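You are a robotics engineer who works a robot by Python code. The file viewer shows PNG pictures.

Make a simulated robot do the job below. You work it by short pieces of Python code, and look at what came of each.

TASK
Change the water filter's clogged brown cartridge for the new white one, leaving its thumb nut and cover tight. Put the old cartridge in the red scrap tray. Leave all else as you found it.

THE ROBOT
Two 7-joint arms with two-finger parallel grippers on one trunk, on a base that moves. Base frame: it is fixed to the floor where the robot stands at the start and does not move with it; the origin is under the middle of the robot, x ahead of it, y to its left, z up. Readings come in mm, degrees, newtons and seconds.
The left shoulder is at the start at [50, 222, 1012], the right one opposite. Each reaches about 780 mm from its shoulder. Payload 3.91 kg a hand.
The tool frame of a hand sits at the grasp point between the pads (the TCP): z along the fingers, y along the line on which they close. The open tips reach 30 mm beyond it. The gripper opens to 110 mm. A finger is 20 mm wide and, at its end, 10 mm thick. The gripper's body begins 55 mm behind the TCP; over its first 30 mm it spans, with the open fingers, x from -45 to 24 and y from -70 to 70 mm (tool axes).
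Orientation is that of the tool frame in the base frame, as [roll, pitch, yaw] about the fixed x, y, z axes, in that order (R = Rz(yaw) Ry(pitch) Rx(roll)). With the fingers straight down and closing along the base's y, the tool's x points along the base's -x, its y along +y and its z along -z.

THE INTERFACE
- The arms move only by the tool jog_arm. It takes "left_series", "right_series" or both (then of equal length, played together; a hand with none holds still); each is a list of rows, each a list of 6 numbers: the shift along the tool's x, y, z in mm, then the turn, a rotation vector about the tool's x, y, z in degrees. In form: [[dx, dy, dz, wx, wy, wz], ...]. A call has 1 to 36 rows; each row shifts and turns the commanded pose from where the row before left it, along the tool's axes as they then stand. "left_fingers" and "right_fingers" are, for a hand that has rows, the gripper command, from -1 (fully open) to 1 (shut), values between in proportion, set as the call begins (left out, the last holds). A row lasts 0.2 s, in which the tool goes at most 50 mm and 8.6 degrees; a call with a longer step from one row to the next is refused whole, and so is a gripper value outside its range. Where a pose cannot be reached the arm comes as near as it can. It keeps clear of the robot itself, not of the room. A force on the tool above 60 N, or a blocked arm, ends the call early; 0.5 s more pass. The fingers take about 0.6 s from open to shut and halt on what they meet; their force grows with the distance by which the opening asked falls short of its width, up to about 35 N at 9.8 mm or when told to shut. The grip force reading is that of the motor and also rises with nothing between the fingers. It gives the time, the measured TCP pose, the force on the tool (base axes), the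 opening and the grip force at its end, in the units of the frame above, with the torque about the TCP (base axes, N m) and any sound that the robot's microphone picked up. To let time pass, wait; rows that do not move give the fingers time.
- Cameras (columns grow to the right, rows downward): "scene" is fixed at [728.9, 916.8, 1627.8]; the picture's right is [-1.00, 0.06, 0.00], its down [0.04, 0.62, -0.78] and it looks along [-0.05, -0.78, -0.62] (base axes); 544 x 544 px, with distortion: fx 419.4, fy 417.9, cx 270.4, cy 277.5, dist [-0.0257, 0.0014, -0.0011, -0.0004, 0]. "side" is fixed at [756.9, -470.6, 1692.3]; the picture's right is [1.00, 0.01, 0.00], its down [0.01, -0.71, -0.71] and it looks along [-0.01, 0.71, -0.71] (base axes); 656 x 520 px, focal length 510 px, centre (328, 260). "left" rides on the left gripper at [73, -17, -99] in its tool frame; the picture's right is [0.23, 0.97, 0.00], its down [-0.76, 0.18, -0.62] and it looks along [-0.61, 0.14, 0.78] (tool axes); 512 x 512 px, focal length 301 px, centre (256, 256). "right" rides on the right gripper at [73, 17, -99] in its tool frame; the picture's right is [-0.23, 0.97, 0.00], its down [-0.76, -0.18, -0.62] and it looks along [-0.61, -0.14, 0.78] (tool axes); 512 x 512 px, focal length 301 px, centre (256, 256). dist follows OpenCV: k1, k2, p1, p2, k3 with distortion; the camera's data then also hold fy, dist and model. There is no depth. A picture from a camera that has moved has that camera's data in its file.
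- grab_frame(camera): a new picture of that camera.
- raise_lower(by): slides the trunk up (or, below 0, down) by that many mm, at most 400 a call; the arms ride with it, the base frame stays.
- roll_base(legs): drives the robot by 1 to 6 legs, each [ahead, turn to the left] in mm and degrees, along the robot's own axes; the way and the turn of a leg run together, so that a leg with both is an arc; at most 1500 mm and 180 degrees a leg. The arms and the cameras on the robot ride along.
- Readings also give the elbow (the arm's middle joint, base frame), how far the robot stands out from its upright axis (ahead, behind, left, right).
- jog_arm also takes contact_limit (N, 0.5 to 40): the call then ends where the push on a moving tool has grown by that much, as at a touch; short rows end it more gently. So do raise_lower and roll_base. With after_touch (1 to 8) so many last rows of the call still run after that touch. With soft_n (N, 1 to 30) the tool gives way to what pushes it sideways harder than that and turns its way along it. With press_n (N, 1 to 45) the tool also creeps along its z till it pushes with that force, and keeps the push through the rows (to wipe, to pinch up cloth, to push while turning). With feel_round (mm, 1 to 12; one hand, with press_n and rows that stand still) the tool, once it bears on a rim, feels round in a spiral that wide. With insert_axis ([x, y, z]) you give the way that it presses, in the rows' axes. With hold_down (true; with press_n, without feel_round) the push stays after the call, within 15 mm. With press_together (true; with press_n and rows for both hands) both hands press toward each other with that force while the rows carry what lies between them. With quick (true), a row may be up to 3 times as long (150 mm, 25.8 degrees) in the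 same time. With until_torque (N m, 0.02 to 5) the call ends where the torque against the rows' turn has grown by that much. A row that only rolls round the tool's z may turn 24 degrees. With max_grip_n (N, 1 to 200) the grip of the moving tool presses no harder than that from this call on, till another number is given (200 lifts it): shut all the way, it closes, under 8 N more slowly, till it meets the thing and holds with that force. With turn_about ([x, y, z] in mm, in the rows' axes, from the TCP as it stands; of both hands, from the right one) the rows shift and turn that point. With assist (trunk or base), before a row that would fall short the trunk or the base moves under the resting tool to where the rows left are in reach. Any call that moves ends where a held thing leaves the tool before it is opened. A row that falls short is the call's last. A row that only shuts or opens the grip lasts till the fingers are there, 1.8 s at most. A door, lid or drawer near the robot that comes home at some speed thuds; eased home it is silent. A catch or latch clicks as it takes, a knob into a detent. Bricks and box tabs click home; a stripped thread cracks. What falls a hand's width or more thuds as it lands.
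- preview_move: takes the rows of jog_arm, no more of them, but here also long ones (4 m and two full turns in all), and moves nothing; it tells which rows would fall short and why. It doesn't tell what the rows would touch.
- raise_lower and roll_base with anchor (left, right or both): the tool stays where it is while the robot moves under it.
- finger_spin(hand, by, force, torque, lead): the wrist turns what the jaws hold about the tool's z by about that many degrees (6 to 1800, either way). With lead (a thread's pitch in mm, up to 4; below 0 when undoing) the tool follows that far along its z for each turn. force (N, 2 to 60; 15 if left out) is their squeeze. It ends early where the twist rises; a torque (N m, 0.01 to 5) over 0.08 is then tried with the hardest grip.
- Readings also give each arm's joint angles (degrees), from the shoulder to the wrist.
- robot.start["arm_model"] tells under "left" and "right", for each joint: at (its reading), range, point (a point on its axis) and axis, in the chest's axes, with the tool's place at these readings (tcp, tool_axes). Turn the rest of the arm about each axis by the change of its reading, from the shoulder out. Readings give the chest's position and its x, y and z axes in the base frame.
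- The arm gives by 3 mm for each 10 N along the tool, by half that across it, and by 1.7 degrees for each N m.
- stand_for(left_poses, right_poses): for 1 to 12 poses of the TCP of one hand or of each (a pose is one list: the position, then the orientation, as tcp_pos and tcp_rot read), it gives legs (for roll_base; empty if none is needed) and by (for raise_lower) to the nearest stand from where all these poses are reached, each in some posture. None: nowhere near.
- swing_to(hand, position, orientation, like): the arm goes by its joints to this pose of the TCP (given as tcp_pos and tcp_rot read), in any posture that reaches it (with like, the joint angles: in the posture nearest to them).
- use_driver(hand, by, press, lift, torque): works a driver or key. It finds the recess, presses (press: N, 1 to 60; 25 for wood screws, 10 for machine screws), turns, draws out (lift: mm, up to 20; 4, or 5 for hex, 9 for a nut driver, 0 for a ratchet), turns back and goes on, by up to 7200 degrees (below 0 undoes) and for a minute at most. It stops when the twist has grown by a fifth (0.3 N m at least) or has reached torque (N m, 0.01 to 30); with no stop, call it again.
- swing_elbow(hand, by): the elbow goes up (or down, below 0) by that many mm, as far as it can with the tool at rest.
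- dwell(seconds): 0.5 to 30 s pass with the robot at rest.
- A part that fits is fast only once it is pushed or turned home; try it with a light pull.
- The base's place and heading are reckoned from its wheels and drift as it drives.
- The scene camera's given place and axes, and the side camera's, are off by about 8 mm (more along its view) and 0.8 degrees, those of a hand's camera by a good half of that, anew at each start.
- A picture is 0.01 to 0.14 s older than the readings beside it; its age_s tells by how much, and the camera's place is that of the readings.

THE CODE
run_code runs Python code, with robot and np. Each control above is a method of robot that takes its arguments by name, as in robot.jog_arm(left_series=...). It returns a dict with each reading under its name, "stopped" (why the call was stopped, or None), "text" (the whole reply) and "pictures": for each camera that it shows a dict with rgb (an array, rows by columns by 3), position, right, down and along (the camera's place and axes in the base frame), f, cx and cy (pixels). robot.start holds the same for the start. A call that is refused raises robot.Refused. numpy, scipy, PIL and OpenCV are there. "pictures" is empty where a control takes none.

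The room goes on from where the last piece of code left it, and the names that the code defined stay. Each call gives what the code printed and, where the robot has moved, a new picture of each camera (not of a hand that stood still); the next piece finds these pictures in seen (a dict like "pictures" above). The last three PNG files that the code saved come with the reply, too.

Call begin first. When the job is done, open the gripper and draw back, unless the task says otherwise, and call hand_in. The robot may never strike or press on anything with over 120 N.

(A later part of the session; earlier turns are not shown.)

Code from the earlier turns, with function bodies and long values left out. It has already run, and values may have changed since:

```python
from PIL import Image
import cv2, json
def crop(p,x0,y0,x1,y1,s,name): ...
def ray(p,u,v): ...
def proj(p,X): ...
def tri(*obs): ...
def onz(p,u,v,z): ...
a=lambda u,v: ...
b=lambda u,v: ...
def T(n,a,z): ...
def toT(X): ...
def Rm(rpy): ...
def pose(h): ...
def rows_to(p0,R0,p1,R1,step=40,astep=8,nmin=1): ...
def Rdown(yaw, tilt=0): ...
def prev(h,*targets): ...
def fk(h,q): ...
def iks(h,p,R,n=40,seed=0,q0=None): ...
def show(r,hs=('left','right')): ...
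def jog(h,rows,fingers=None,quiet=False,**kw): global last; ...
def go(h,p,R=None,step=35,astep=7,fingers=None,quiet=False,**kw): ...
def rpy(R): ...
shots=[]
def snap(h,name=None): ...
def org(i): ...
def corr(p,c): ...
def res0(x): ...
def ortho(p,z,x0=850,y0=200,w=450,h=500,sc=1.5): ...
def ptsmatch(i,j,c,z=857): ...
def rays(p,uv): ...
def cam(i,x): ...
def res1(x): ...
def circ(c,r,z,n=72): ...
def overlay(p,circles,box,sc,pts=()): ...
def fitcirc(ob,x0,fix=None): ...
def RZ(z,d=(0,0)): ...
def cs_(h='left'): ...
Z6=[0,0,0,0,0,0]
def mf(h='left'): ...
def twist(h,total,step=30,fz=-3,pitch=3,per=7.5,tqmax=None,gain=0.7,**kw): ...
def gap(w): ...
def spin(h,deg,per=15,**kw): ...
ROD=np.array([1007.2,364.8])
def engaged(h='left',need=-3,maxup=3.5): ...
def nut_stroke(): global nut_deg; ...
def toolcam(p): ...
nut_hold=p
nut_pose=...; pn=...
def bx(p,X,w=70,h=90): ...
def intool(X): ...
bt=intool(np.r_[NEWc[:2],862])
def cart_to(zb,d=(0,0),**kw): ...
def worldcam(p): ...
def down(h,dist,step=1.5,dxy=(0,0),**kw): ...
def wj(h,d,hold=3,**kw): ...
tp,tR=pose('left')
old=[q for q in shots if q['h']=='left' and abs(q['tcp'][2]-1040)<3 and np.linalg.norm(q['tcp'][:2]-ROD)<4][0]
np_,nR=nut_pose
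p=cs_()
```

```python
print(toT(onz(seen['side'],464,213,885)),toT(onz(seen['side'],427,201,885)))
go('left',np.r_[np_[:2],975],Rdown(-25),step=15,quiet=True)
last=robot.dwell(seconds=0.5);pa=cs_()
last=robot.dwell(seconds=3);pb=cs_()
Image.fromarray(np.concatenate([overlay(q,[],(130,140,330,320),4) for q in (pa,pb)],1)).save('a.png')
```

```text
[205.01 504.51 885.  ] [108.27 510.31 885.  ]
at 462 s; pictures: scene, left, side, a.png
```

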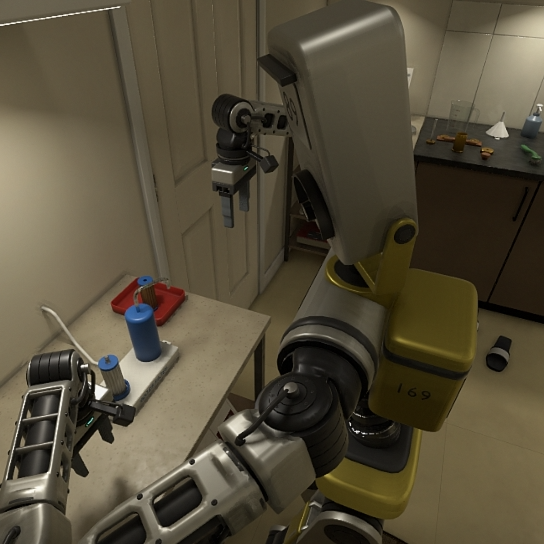

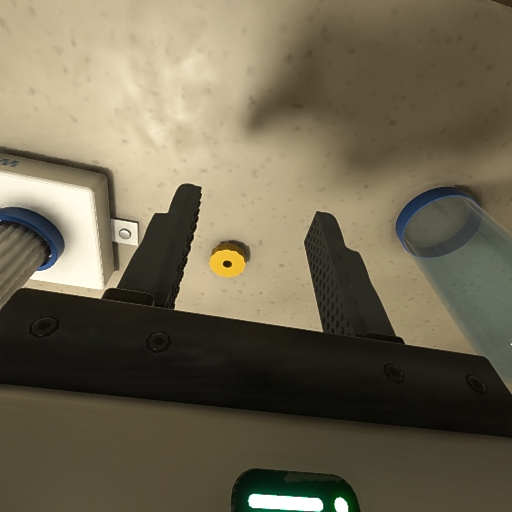

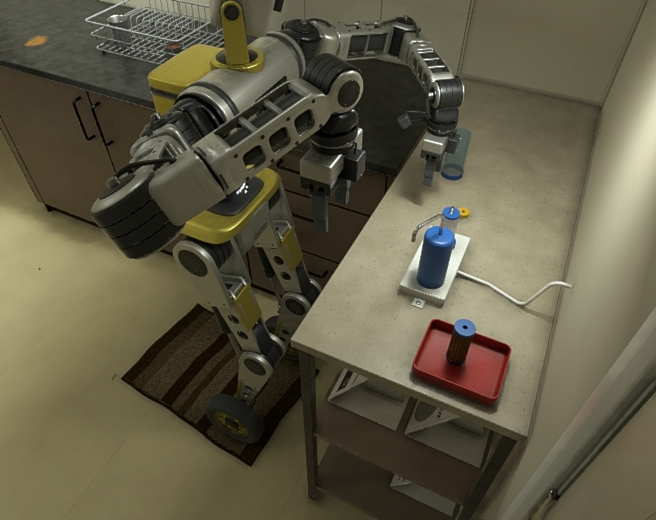

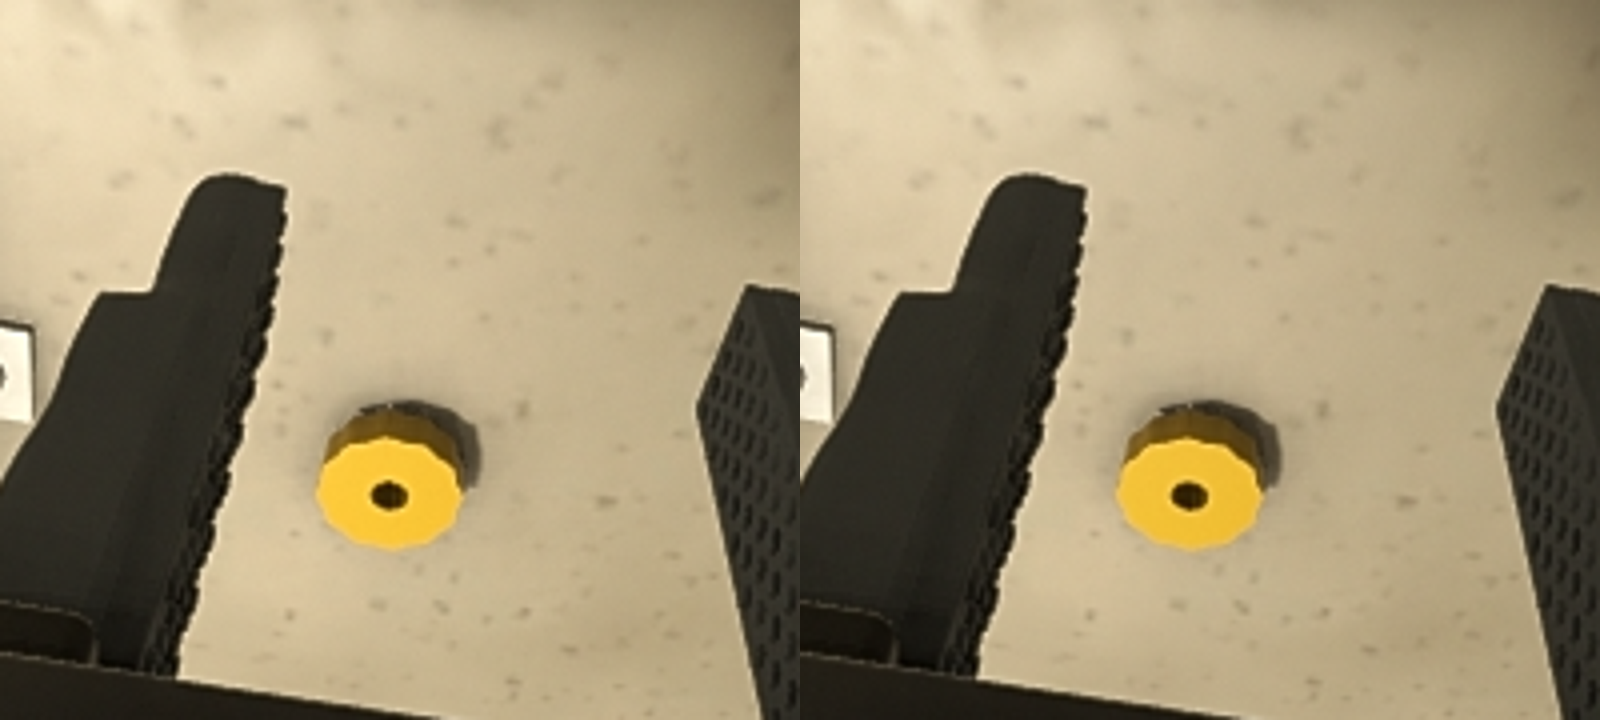

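```python
def nutpix(p,guess,w=60):
    u,v=proj(p,guess).astype(int)
    I=p['rgb'][v-w:v+w,u-w:u+w].astype(float);hsv=cv2.cvtColor(I.astype(np.uint8),cv2.COLOR_RGB2HSV)
    m=((hsv[...,1]>150)&(hsv[...,0]>12)&(hsv[...,0]<32)).astype(np.uint8)
    ys,xs=np.nonzero(m);return u-w+xs.mean()+.5,v-w+ys.mean()+.5
N1=onz(pb,130+390/4,140+496/4,875.5);print(N1,toT(N1))
go('left',N1+[0,0,100],Rdown(-25),step=15,quiet=True)
last=robot.dwell(seconds=0.5);pc=cs_()
go('left',N1+[0,0,50],Rdown(-25),step=10,quiet=True)
last=robot.dwell(seconds=0.5);pd=cs_();show(last,('left',))
Image.fromarray(np.concatenate([overlay(q,[circ(N1,15.7,875.5,36)],bx(q,N1,60,60),6,[N1]) for q in (pc,pd)],1)).save('a.png')
```

```text
[1074.43  499.32  875.5 ] [200.91 500.09 875.5 ]
t=466.5 stopped=None
 left pos [1075.3, 499.4, 925.1] T[201.66 500.52 925.1 ] rot [179.8, -0.3, 155.1] F [-0.3, 0.3, 0.5] tq [-0.03, -0.01, 0.05] gap 54.8 gf 0.1 q [71.3, 45.9, -81.2, 88.1, -102.7, 85.1, -138.3]
 left_mean force: [-0.11, 0.29, 0.41] | right_mean force: [0.21, -0.02, -0.01] | stops so far: 2
at 467 s; pictures: scene, left, side, a.png
```

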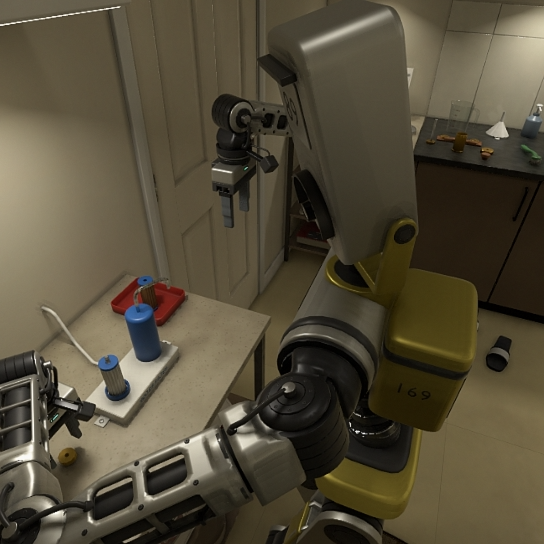

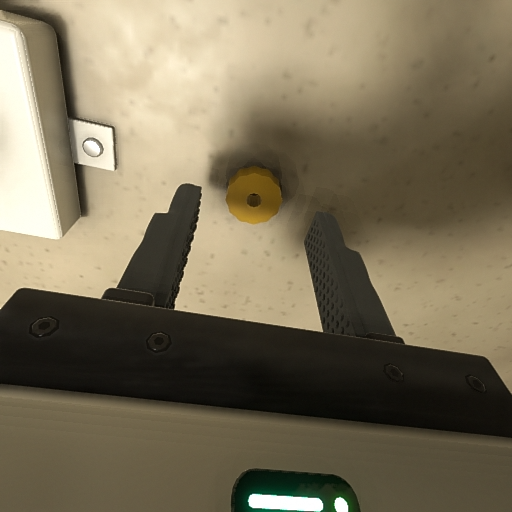

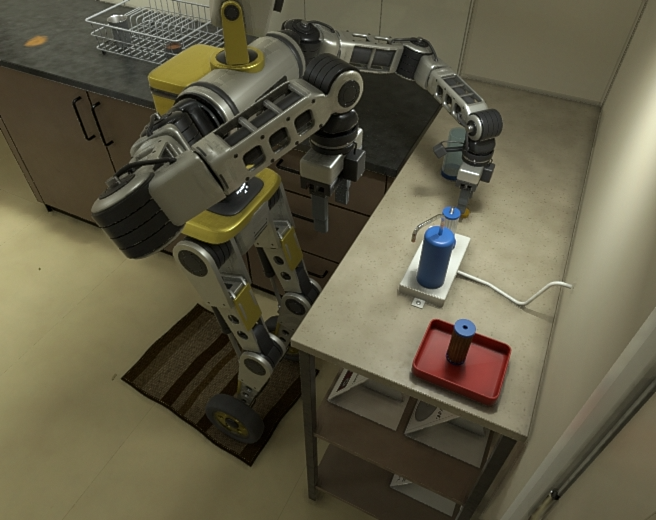

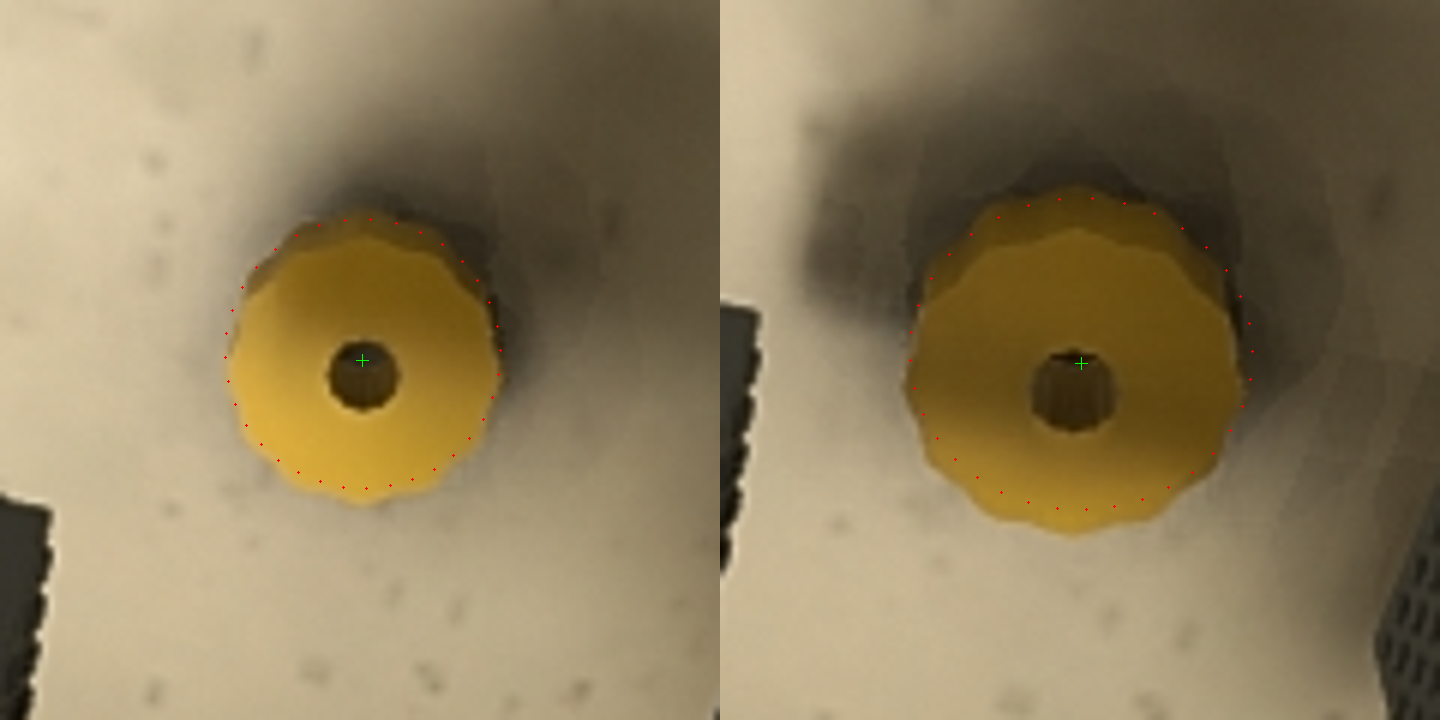

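```python
b1=bx(pc,N1,60,60);b2=bx(pd,N1,60,60)
o=[(pb,130+390/4,140+496/4),(pc,b1[0]+364/6,b1[1]+375/6),(pd,b2[0]+354/6,b2[1]+392/6)]
print(tri(*o),tri(*[(worldcam(q),u,v) for q,u,v in o]))
N2=onz(worldcam(pd),o[2][1],o[2][2],875.0);print(N2)
go('left',np.r_[N2[:2],893.5],Rdown(-25),step=3,contact_limit=3)
last=robot.dwell(seconds=0.5);p=cs_()
Image.fromarray(np.concatenate([overlay(toolcam(q),[circ((0,0),15.7,18.5)],(176,140,336,300),5,[[0,0,18.5]]) for q in (pn,p)],1)).save('a.png')
```

```text
(array([1078.3 ,  498.13,  871.33]), [0.4, 0.8, 1.1]) (array([1077.76,  498.33,  872.73]), [0.6, 0.6, 1.0])
[1077.67  498.45  875.  ]
t=469.2 stopped=None
 left pos [1076.1, 497.2, 892.0] T[203.32 498.87 892.  ] rot [-179.9, 0.3, 155.1] F [-0.3, 0.6, -0.7] tq [-0.02, 0.02, -0.03] gap 54.8 gf 0.0 q [68.2, 44.7, -82.3, 85.4, -104.8, 80.8, -139.2]
 left joints allow a turn about the tool's z of: [30.0, -320.0] | stops so far: 2
at 470 s; pictures: scene, left, side, a.png
```

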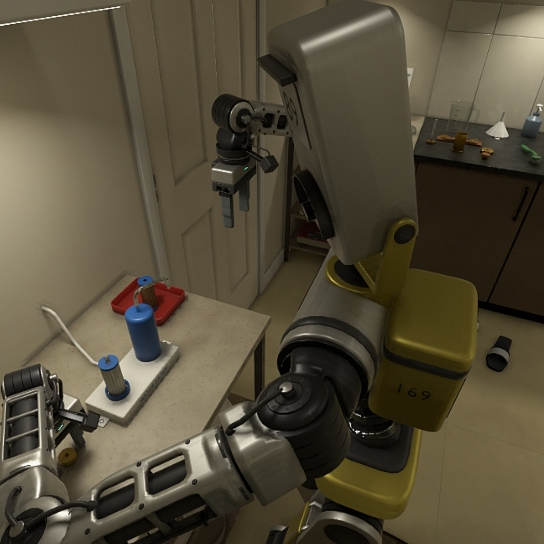

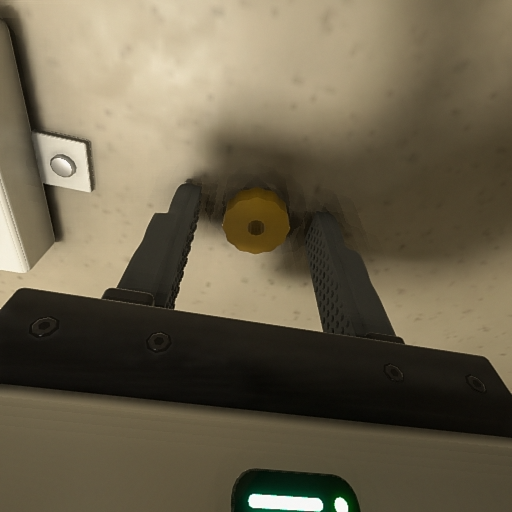

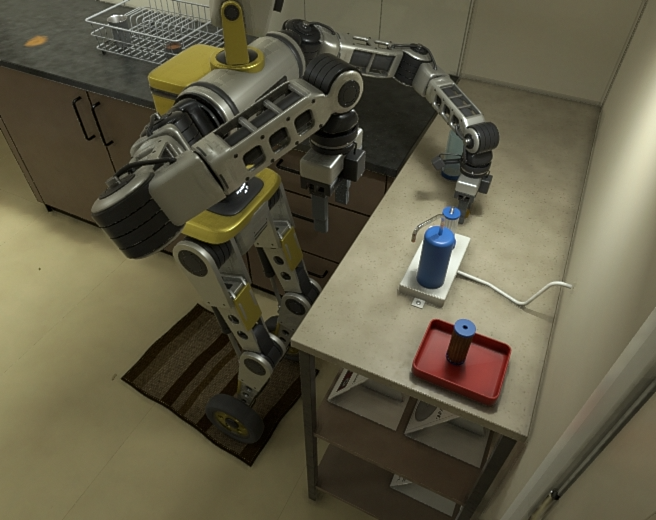

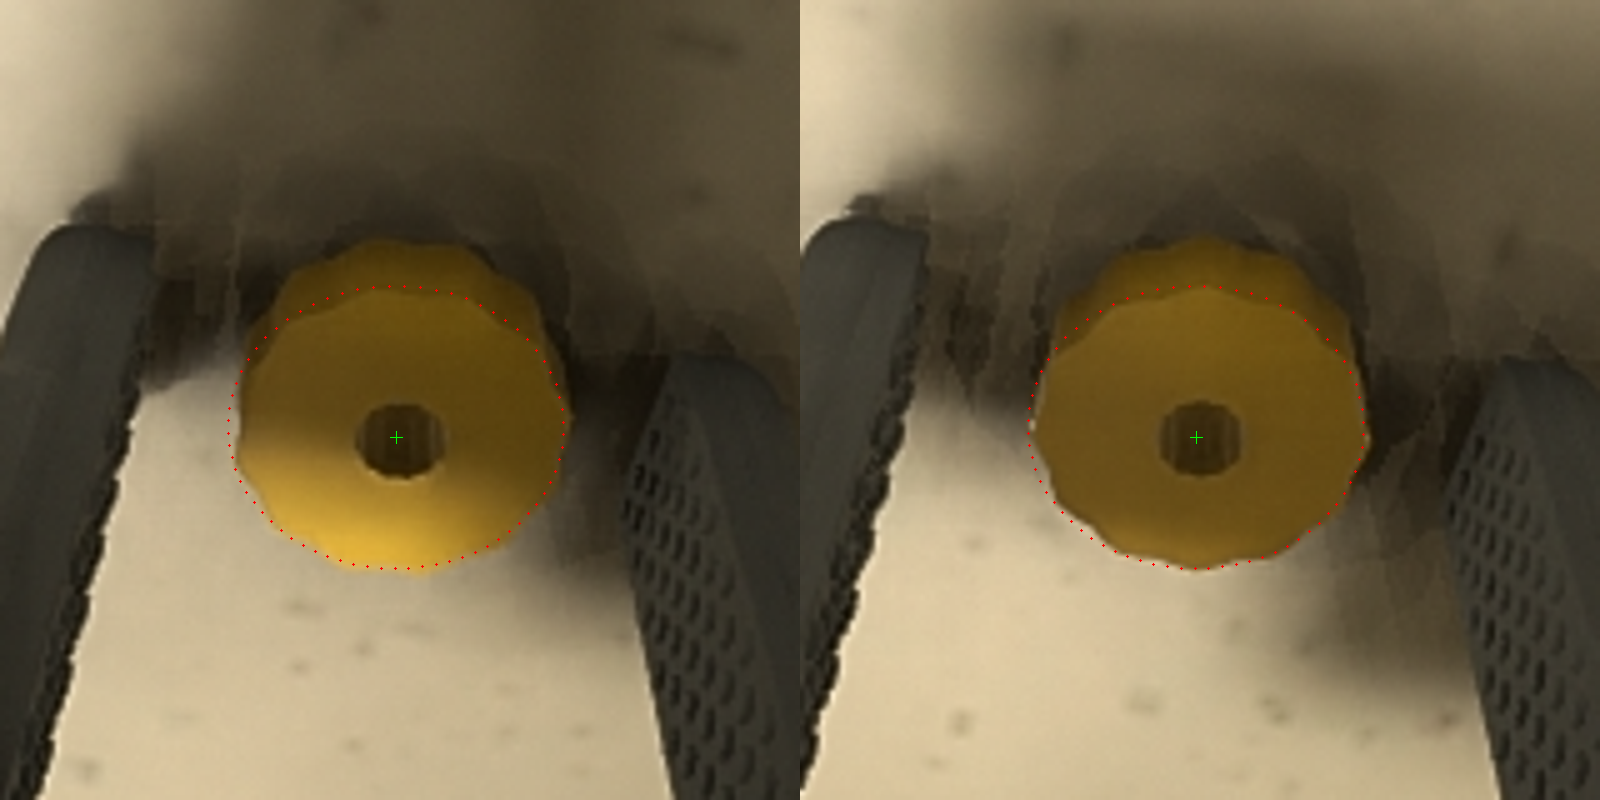

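```python
jog('left',[Z6]*8,fingers=1,max_grip_n=25)
down('left',-25,8,quiet=True)
go('left',T(190,490,1075),step=20,quiet=True)
jog('left',[Z6]*3,fingers=1,max_grip_n=200,quiet=True)
go('left',T(110,400,1130),step=20)
p=cs_();nut_hold2=p
print(prev('right',(T(110,170,1180),Rdown(35,20)),(T(120,270,1140),Rdown(60,45))))
Image.fromarray(np.concatenate([overlay(toolcam(q),[circ((0,0),15.7,18.5)],(176,140,336,300),5,[[0,0,18.5]]) for q in (nut_hold,p)],1)).save('a.png')
```

```text
t=472.3 stopped=None
 left pos [1076.2, 497.4, 892.2] T[203.33 499.09 892.2 ] rot [-179.8, 0.2, 154.8] F [0.2, 0.3, 0.4] tq [0.02, 0.02, -0.01] gap 30.4 gf 23.5 q [68.3, 44.7, -82.3, 85.5, -104.8, 80.8, -139.6]
 left_mean force: [0.18, 0.3, 0.04] | right_mean force: [0.04, 0.02, -0.05] | left joints allow a turn about the tool's z of: [30.0, -320.0] | stops so far: 2
t=478.4 stopped=None
 left pos [950.0, 448.1, 1129.2] T[ 109.78  401.07 1129.2 ] rot [-179.8, 0.2, 154.8] F [0.3, -0.3, 0.4] tq [0.0, 0.02, 0.01] gap 30.3 gf 34.2 q [99.8, 41.6, -81.1, 110.1, -77.8, 101.6, -110.2]
 left joints allow a turn about the tool's z of: [60.0, -290.0] | stops so far: 2
right hand would fall short: row 5, 6 (row 5: joint 7 at its end (1 is at the shoulder); short by 4.0 mm and 1.0 degrees; another posture of the arm reaches the last pose; with assist the robot looks for a place from which the rows are in reach)
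at 478 s; pictures: scene, left, side, a.png
```

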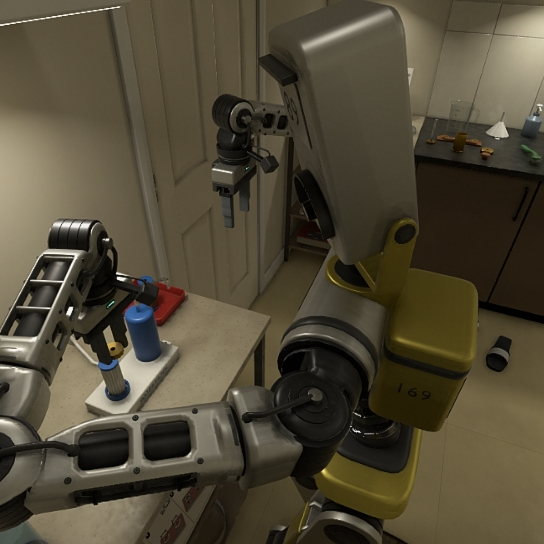

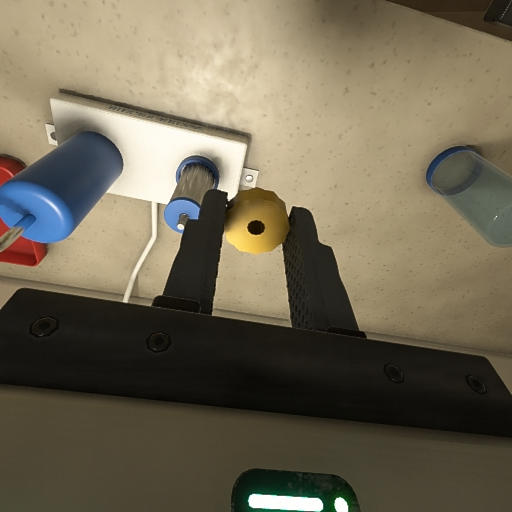

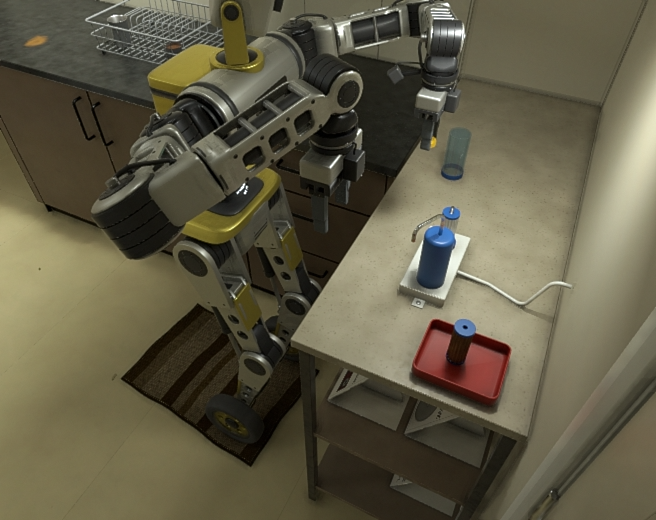

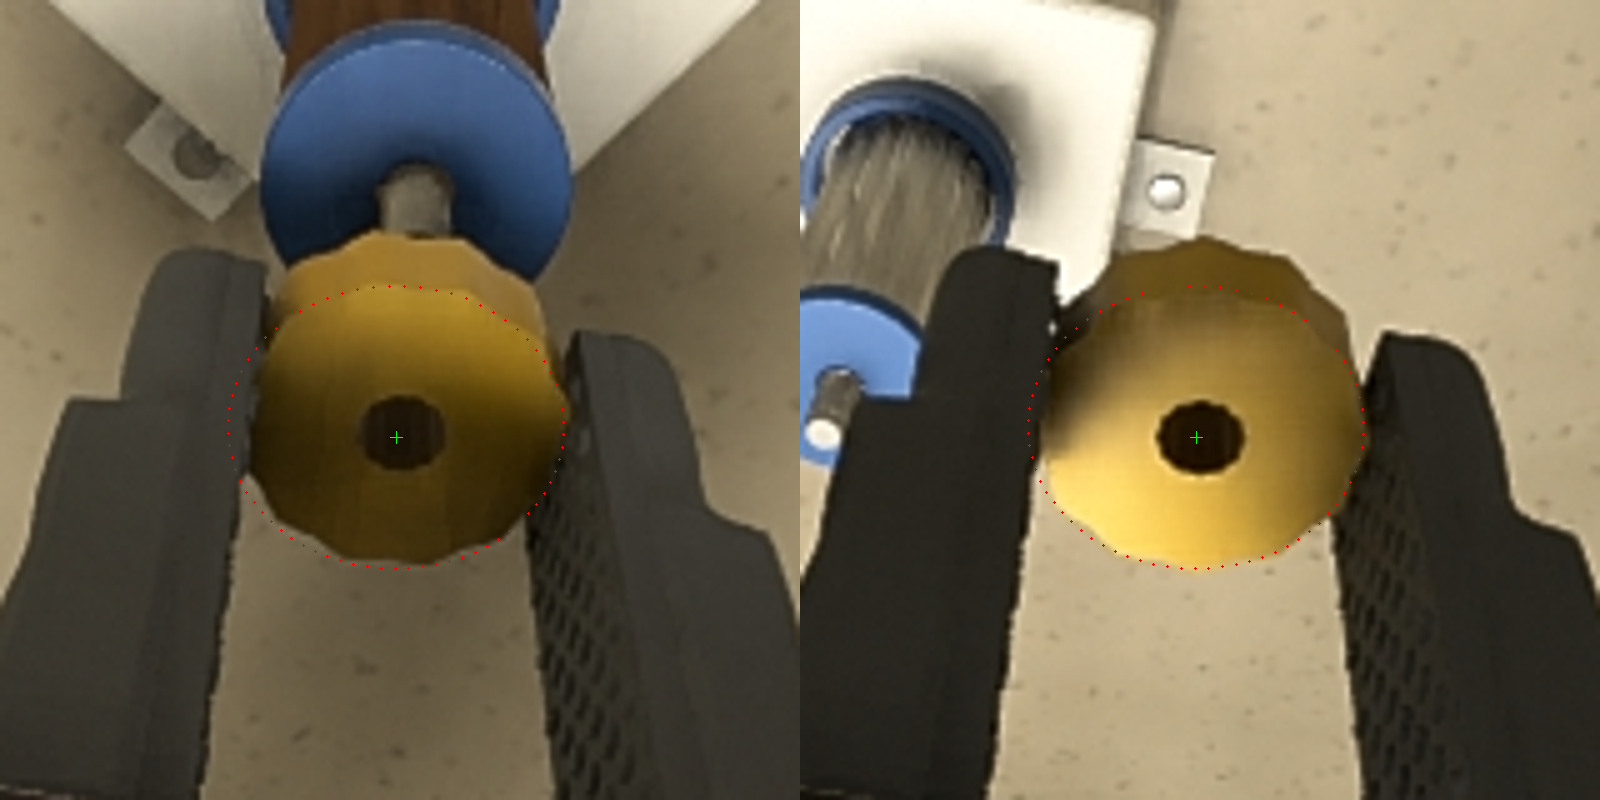

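```python
print(prev('left',(T(130,400,1200),Rdown(30))),prev('right',(T(80,240,1165),Rdown(20,35))))
go('left',T(130,400,1200),Rdown(30),step=20,quiet=True)
go('right',T(80,240,1165),Rdown(20,35),step=20,contact_limit=5)
p=cs_('right');tp,tR=pose('left')
Image.fromarray(overlay(p,[],bx(p,tp+[0,0,-22],50,40),9)).save('a.png')
```

```text
every row is in reach every row is in reach
t=489.4 stopped=None
 right pos [855.1, 316.9, 1164.8] T[  79.22  242.06 1164.8 ] rot [-179.9, 35.3, -159.9] F [-0.6, 0.4, 1.2] tq [0.03, -0.02, 0.01] gap 65.4 gf 0.0 q [109.0, 35.2, -84.5, 128.3, -95.4, 70.7, -126.3]
 right joints allow a turn about the tool's z of: [300.0, -40.0] | stops so far: 2
at 489 s; pictures: scene, right, left, side, a.png
```

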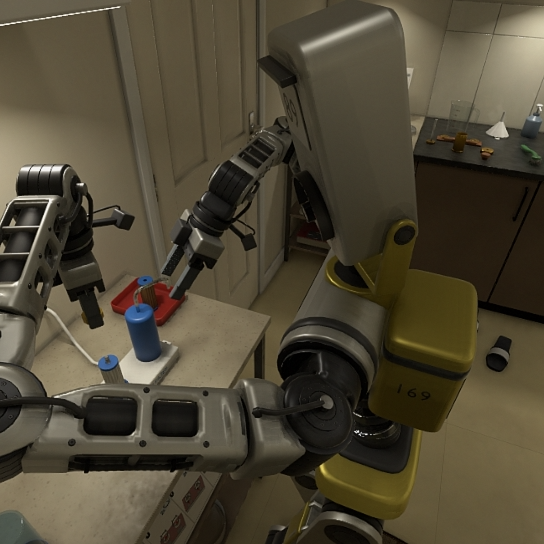

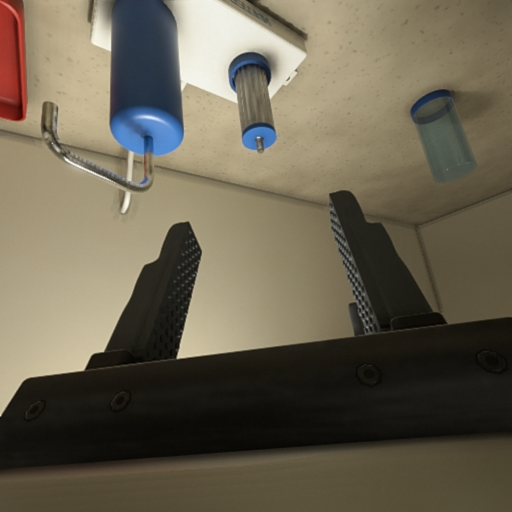

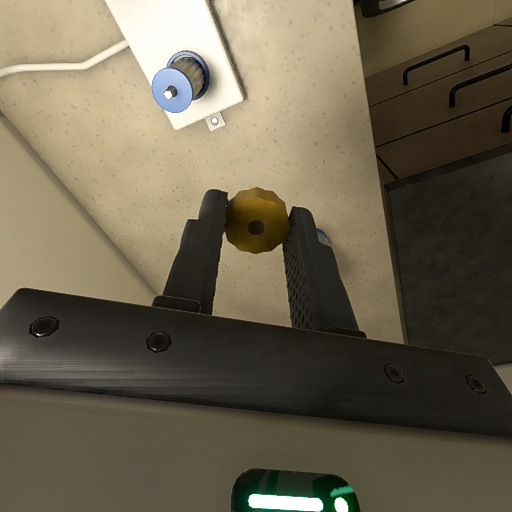

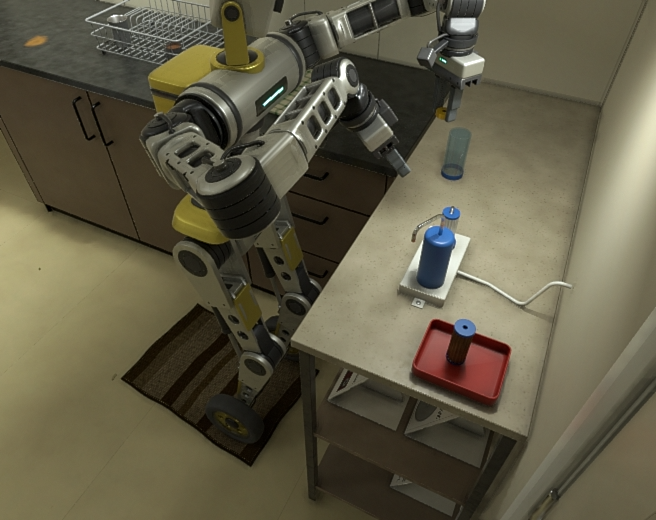

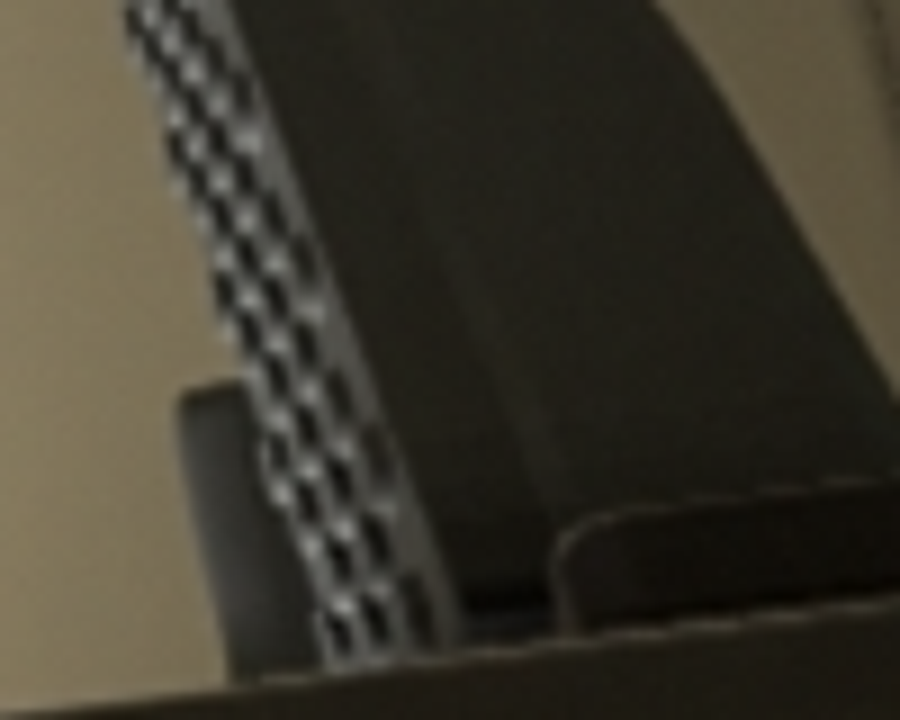

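```python
print(prev('right',(T(85,262,1165),Rdown(38,45))))
go('right',T(85,262,1165),Rdown(38,45),step=10,contact_limit=5)
p=cs_('right');tp,tR=pose('left')
Image.fromarray(overlay(p,[],bx(p,tp+[0,0,-22],50,40),9)).rotate(180).save('a.png')
```

```text
every row is in reach
t=490.7 stopped=None
 right pos [869.5, 331.9, 1164.6] T[  85.94  261.74 1164.6 ] rot [180.0, 44.9, -142.6] F [-1.2, 0.5, -0.3] tq [0.0, 0.05, 0.01] gap 65.4 gf 0.0 q [101.8, 39.9, -83.2, 127.7, -96.6, 56.1, -147.2]
 right joints allow a turn about the tool's z of: [320.0, -20.0] | stops so far: 2
at 491 s; pictures: scene, right, side, a.png
```

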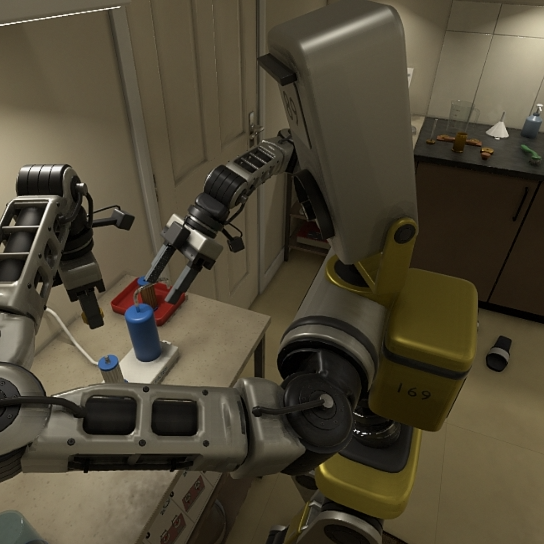

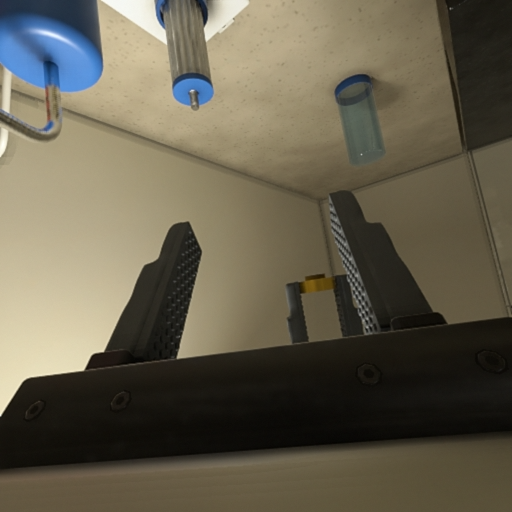

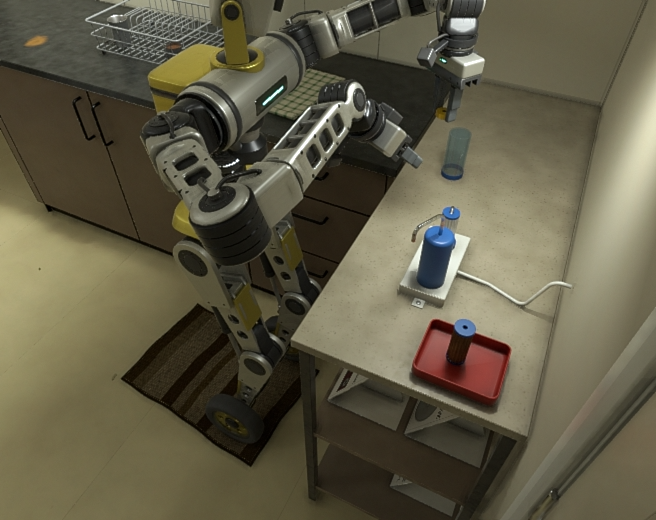

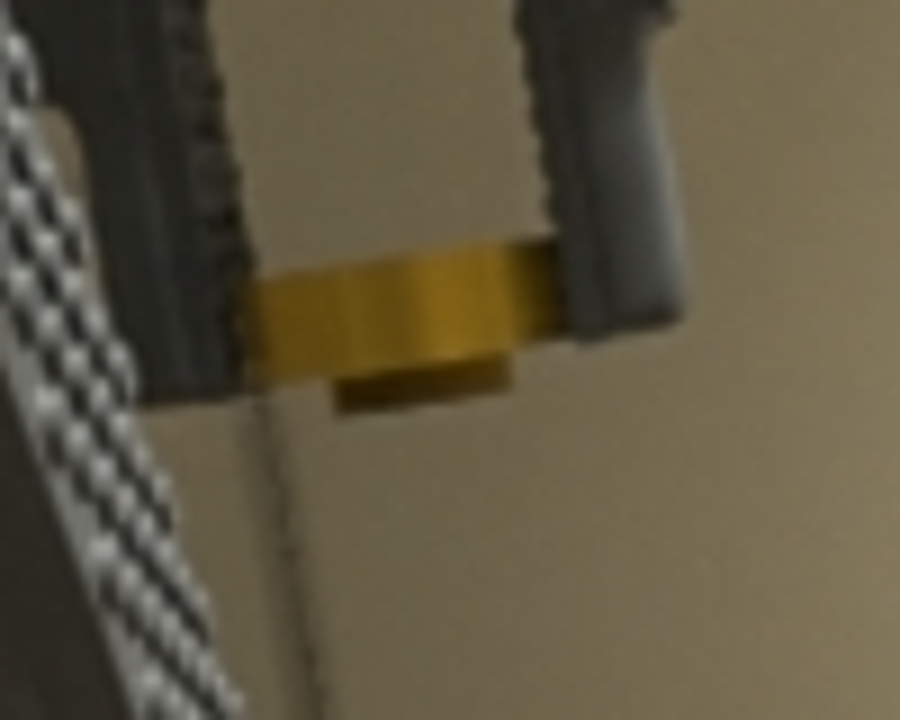

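```python
go('right',T(60,150,1200),Rdown(0,10),step=20,quiet=True)
go('right',T(50,20,1200),Rdown(-25),step=25,quiet=True)
go('left',RZ(1130),Rdown(130),step=20,quiet=True)
go('left',RZ(1075),Rdown(220),step=15,quiet=True)
last=robot.dwell(seconds=0.5);p1=cs_()
go('left',RZ(1042),Rdown(220),step=8,quiet=True,contact_limit=3)
last=robot.dwell(seconds=0.5);p2=cs_();show(last,('left',))
def toolaxis(p):
    h=p['tcp'][2];return [circ((0,0),18.7,h-984.5),circ((0,0),3,h-1000,16),circ((0,0),24.5,h-902)]
Image.fromarray(np.concatenate([overlay(toolcam(q),toolaxis(q),(196,80,316,240),6) for q in (p1,p2)],1)).save('a.png')
```

```text
t=503.2 stopped=None
 left pos [1006.8, 366.0, 1042.4] T[ 195.96  350.67 1042.4 ] rot [179.9, 0.0, 39.9] F [-0.3, 0.1, -0.5] tq [0.01, -0.02, 0.02] gap 30.3 gf 34.1 q [108.5, 23.7, -113.0, 87.5, -71.9, 76.0, 122.9]
 left_mean force: [-0.24, 0.3, 0.07] | right_mean force: [0.21, -0.35, -0.04] | stops so far: 2
at 503 s; pictures: scene, right, left, side, a.png
```

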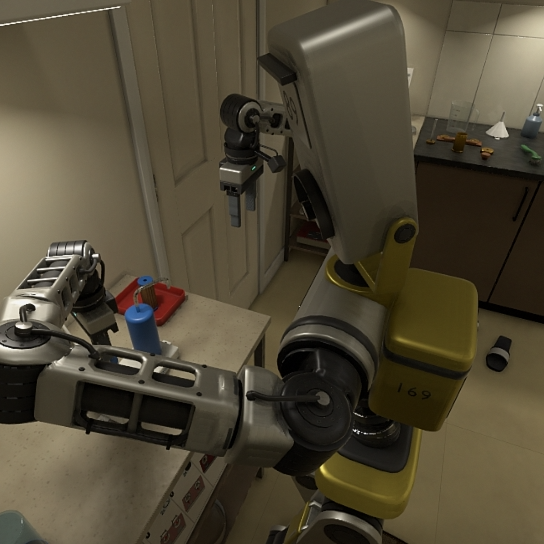

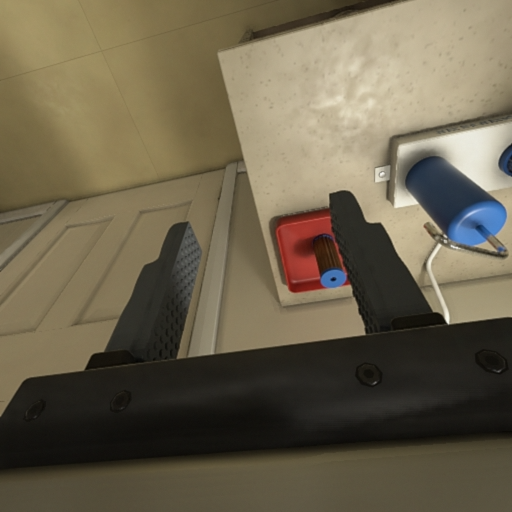

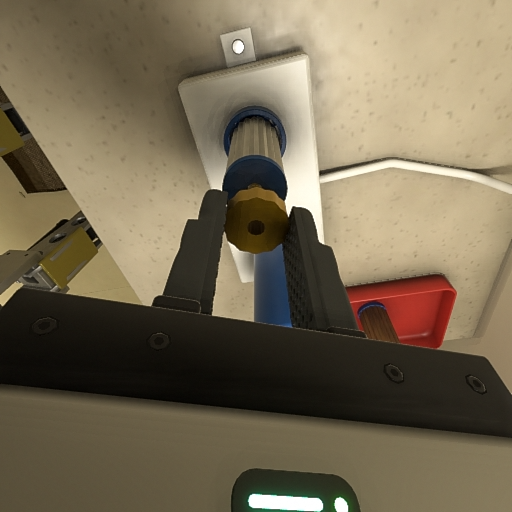

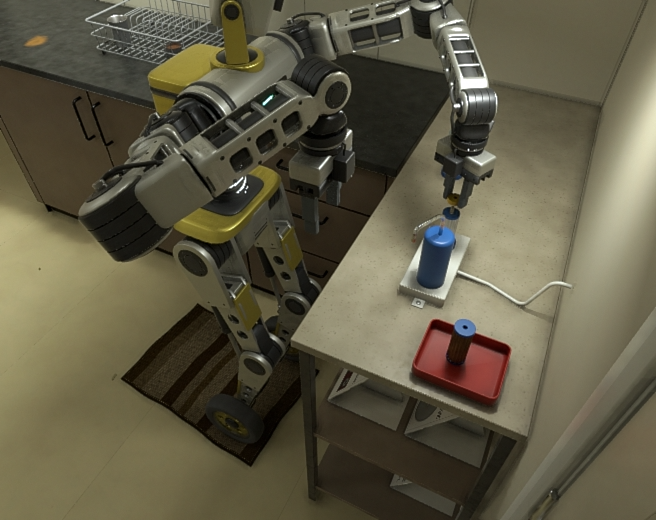

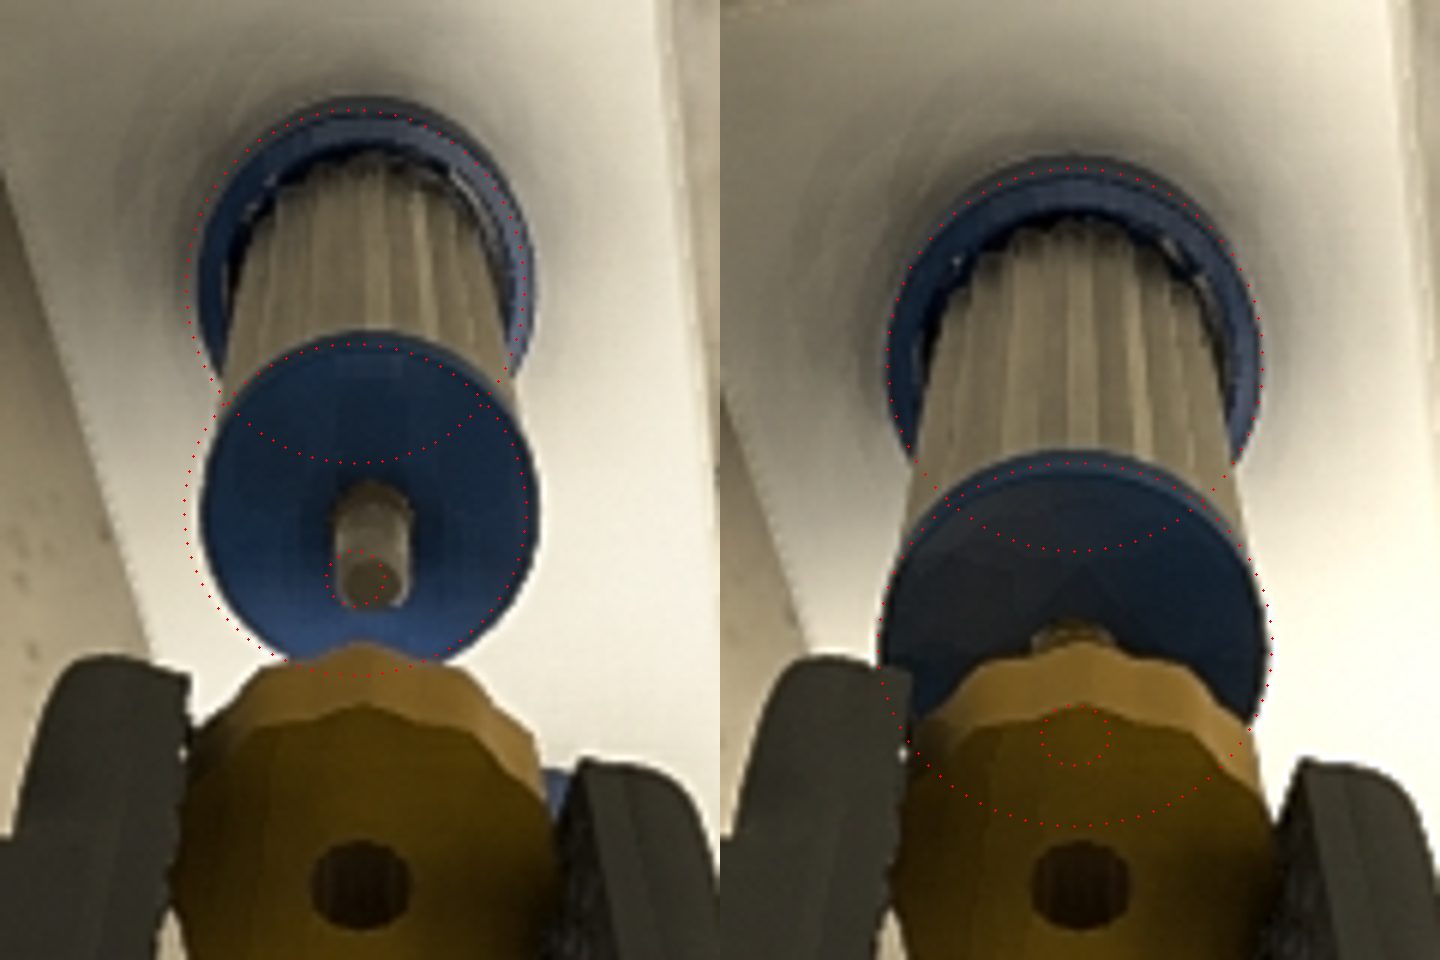

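```python
down('left',26,1.0,contact_limit=3)
wj('left',[0,0,-0.7]);wj('left',[0,0,-0.7])
p=cs_();Image.fromarray(overlay(toolcam(p),toolaxis(p),(186,100,326,270),6)).save('a.png')
```

```text
t=508.2 stopped=stopped in row 22 (left hand): the force on the tool changed by as much as was asked; the commanded pose now lies on the row's line, as far along as the tool got
 left pos [1008.0, 363.7, 1021.8] T[ 198.02  349.09 1021.8 ] rot [180.0, 0.2, 39.9] F [-3.0, 0.3, 0.2] tq [0.0, 0.11, 0.01] gap 30.2 gf 34.5 q [106.3, 23.3, -114.0, 87.4, -73.4, 74.0, 123.3]
 left joints allow a turn about the tool's z of: [290.0, -50.0] | stops so far: 2 | stopped in row 22 (left hand): the force on the tool changed by as much as was asked; the commanded pose now lies on the row's line, as far along as the tool got
[1008.0, 363.7, 1021.8] [180.0, 0.1, 39.9] F [-2.45  0.49  1.97] tq [0.05, 0.1, -0.01] 30.2
[1008.0, 363.7, 1021.8] [180.0, 0.1, 39.9] F [-2.79  0.98  3.81] tq [0.06, 0.14, -0.03] 30.2
at 510 s; pictures: scene, left, side, a.png
```

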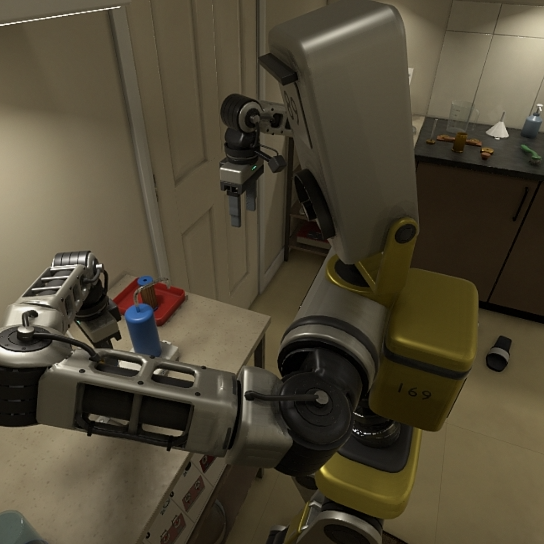

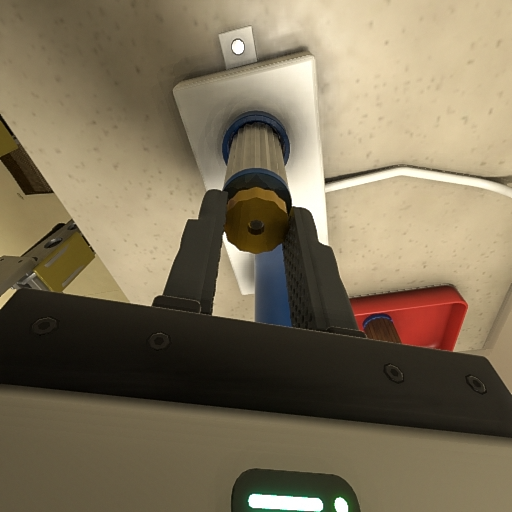

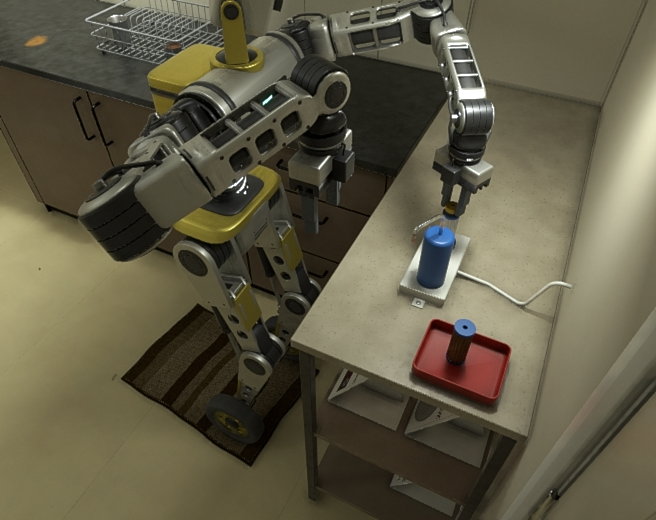

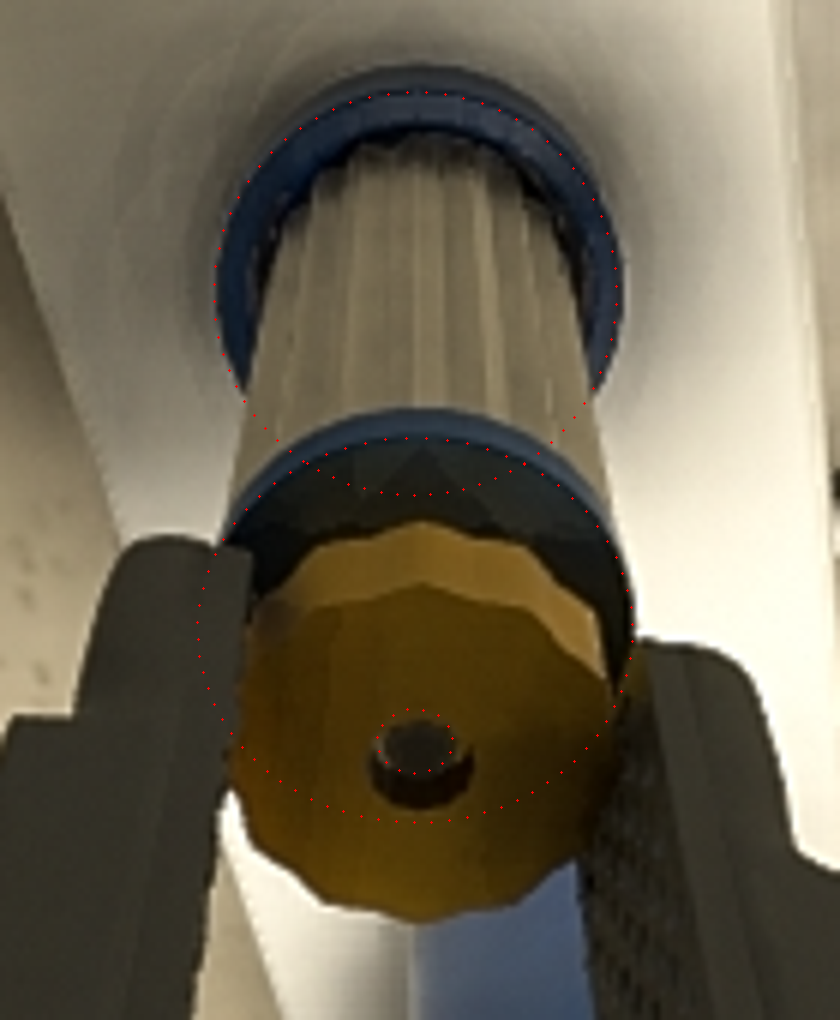

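```python
wj('left',[-0.5,0.1,0.2])
twist('left',260,step=32.5,fz=3,pitch=1.3,per=8.2,tqmax=0.12,until_torque=0.15)
nut_in=260
```

```text
[1007.9, 363.7, 1021.8] [180.0, 0.1, 39.9] F [-0.03 -0.12  2.22] tq [0.06, 0.09, -0.01] 30.2
[1007.9, 363.6, 1021.7] [-179.8, 0.0, 7.8] F [-0.43  0.44  4.48] tq [0.01, 0.05, 0.01] q7 91.9 30.2 []
[1007.8, 363.5, 1021.6] [-179.8, -0.1, -24.8] F [0.51 0.62 4.44] tq [0.01, 0.04, 0.05] q7 59.9 30.2 []
[1007.8, 363.5, 1021.5] [-179.8, 0.0, -57.4] F [-2.14  0.36  2.51] tq [-0.01, 0.05, -0.02] q7 27.4 30.2 []
[1007.7, 363.5, 1021.3] [-179.8, 0.0, -89.9] F [-0.81  0.1   4.42] tq [0.02, 0.03, 0.02] q7 -4.7 29.9 []
[1006.9, 364.2, 1019.9] [-179.8, 0.0, -122.3] F [-2.14  0.56  3.  ] tq [-0.05, -0.01, 0.05] q7 -36.9 29.9 []
[1006.8, 364.3, 1019.8] [-179.8, 0.1, -154.9] F [-0.69  0.61  3.72] tq [0.03, 0.07, 0.04] q7 -69.4 29.9 []
[1006.7, 364.4, 1019.6] [-179.8, 0.2, 172.7] F [0.35 0.37 2.39] tq [0.0, -0.02, 0.05] q7 -101.6 29.8 []
[1006.8, 364.5, 1019.5] [179.9, 0.1, 140.3] F [-1.46  0.93  3.9 ] tq [0.04, 0.04, 0.01] q7 -134.1 29.8 []
at 523 s; pictures: scene, left, side
```

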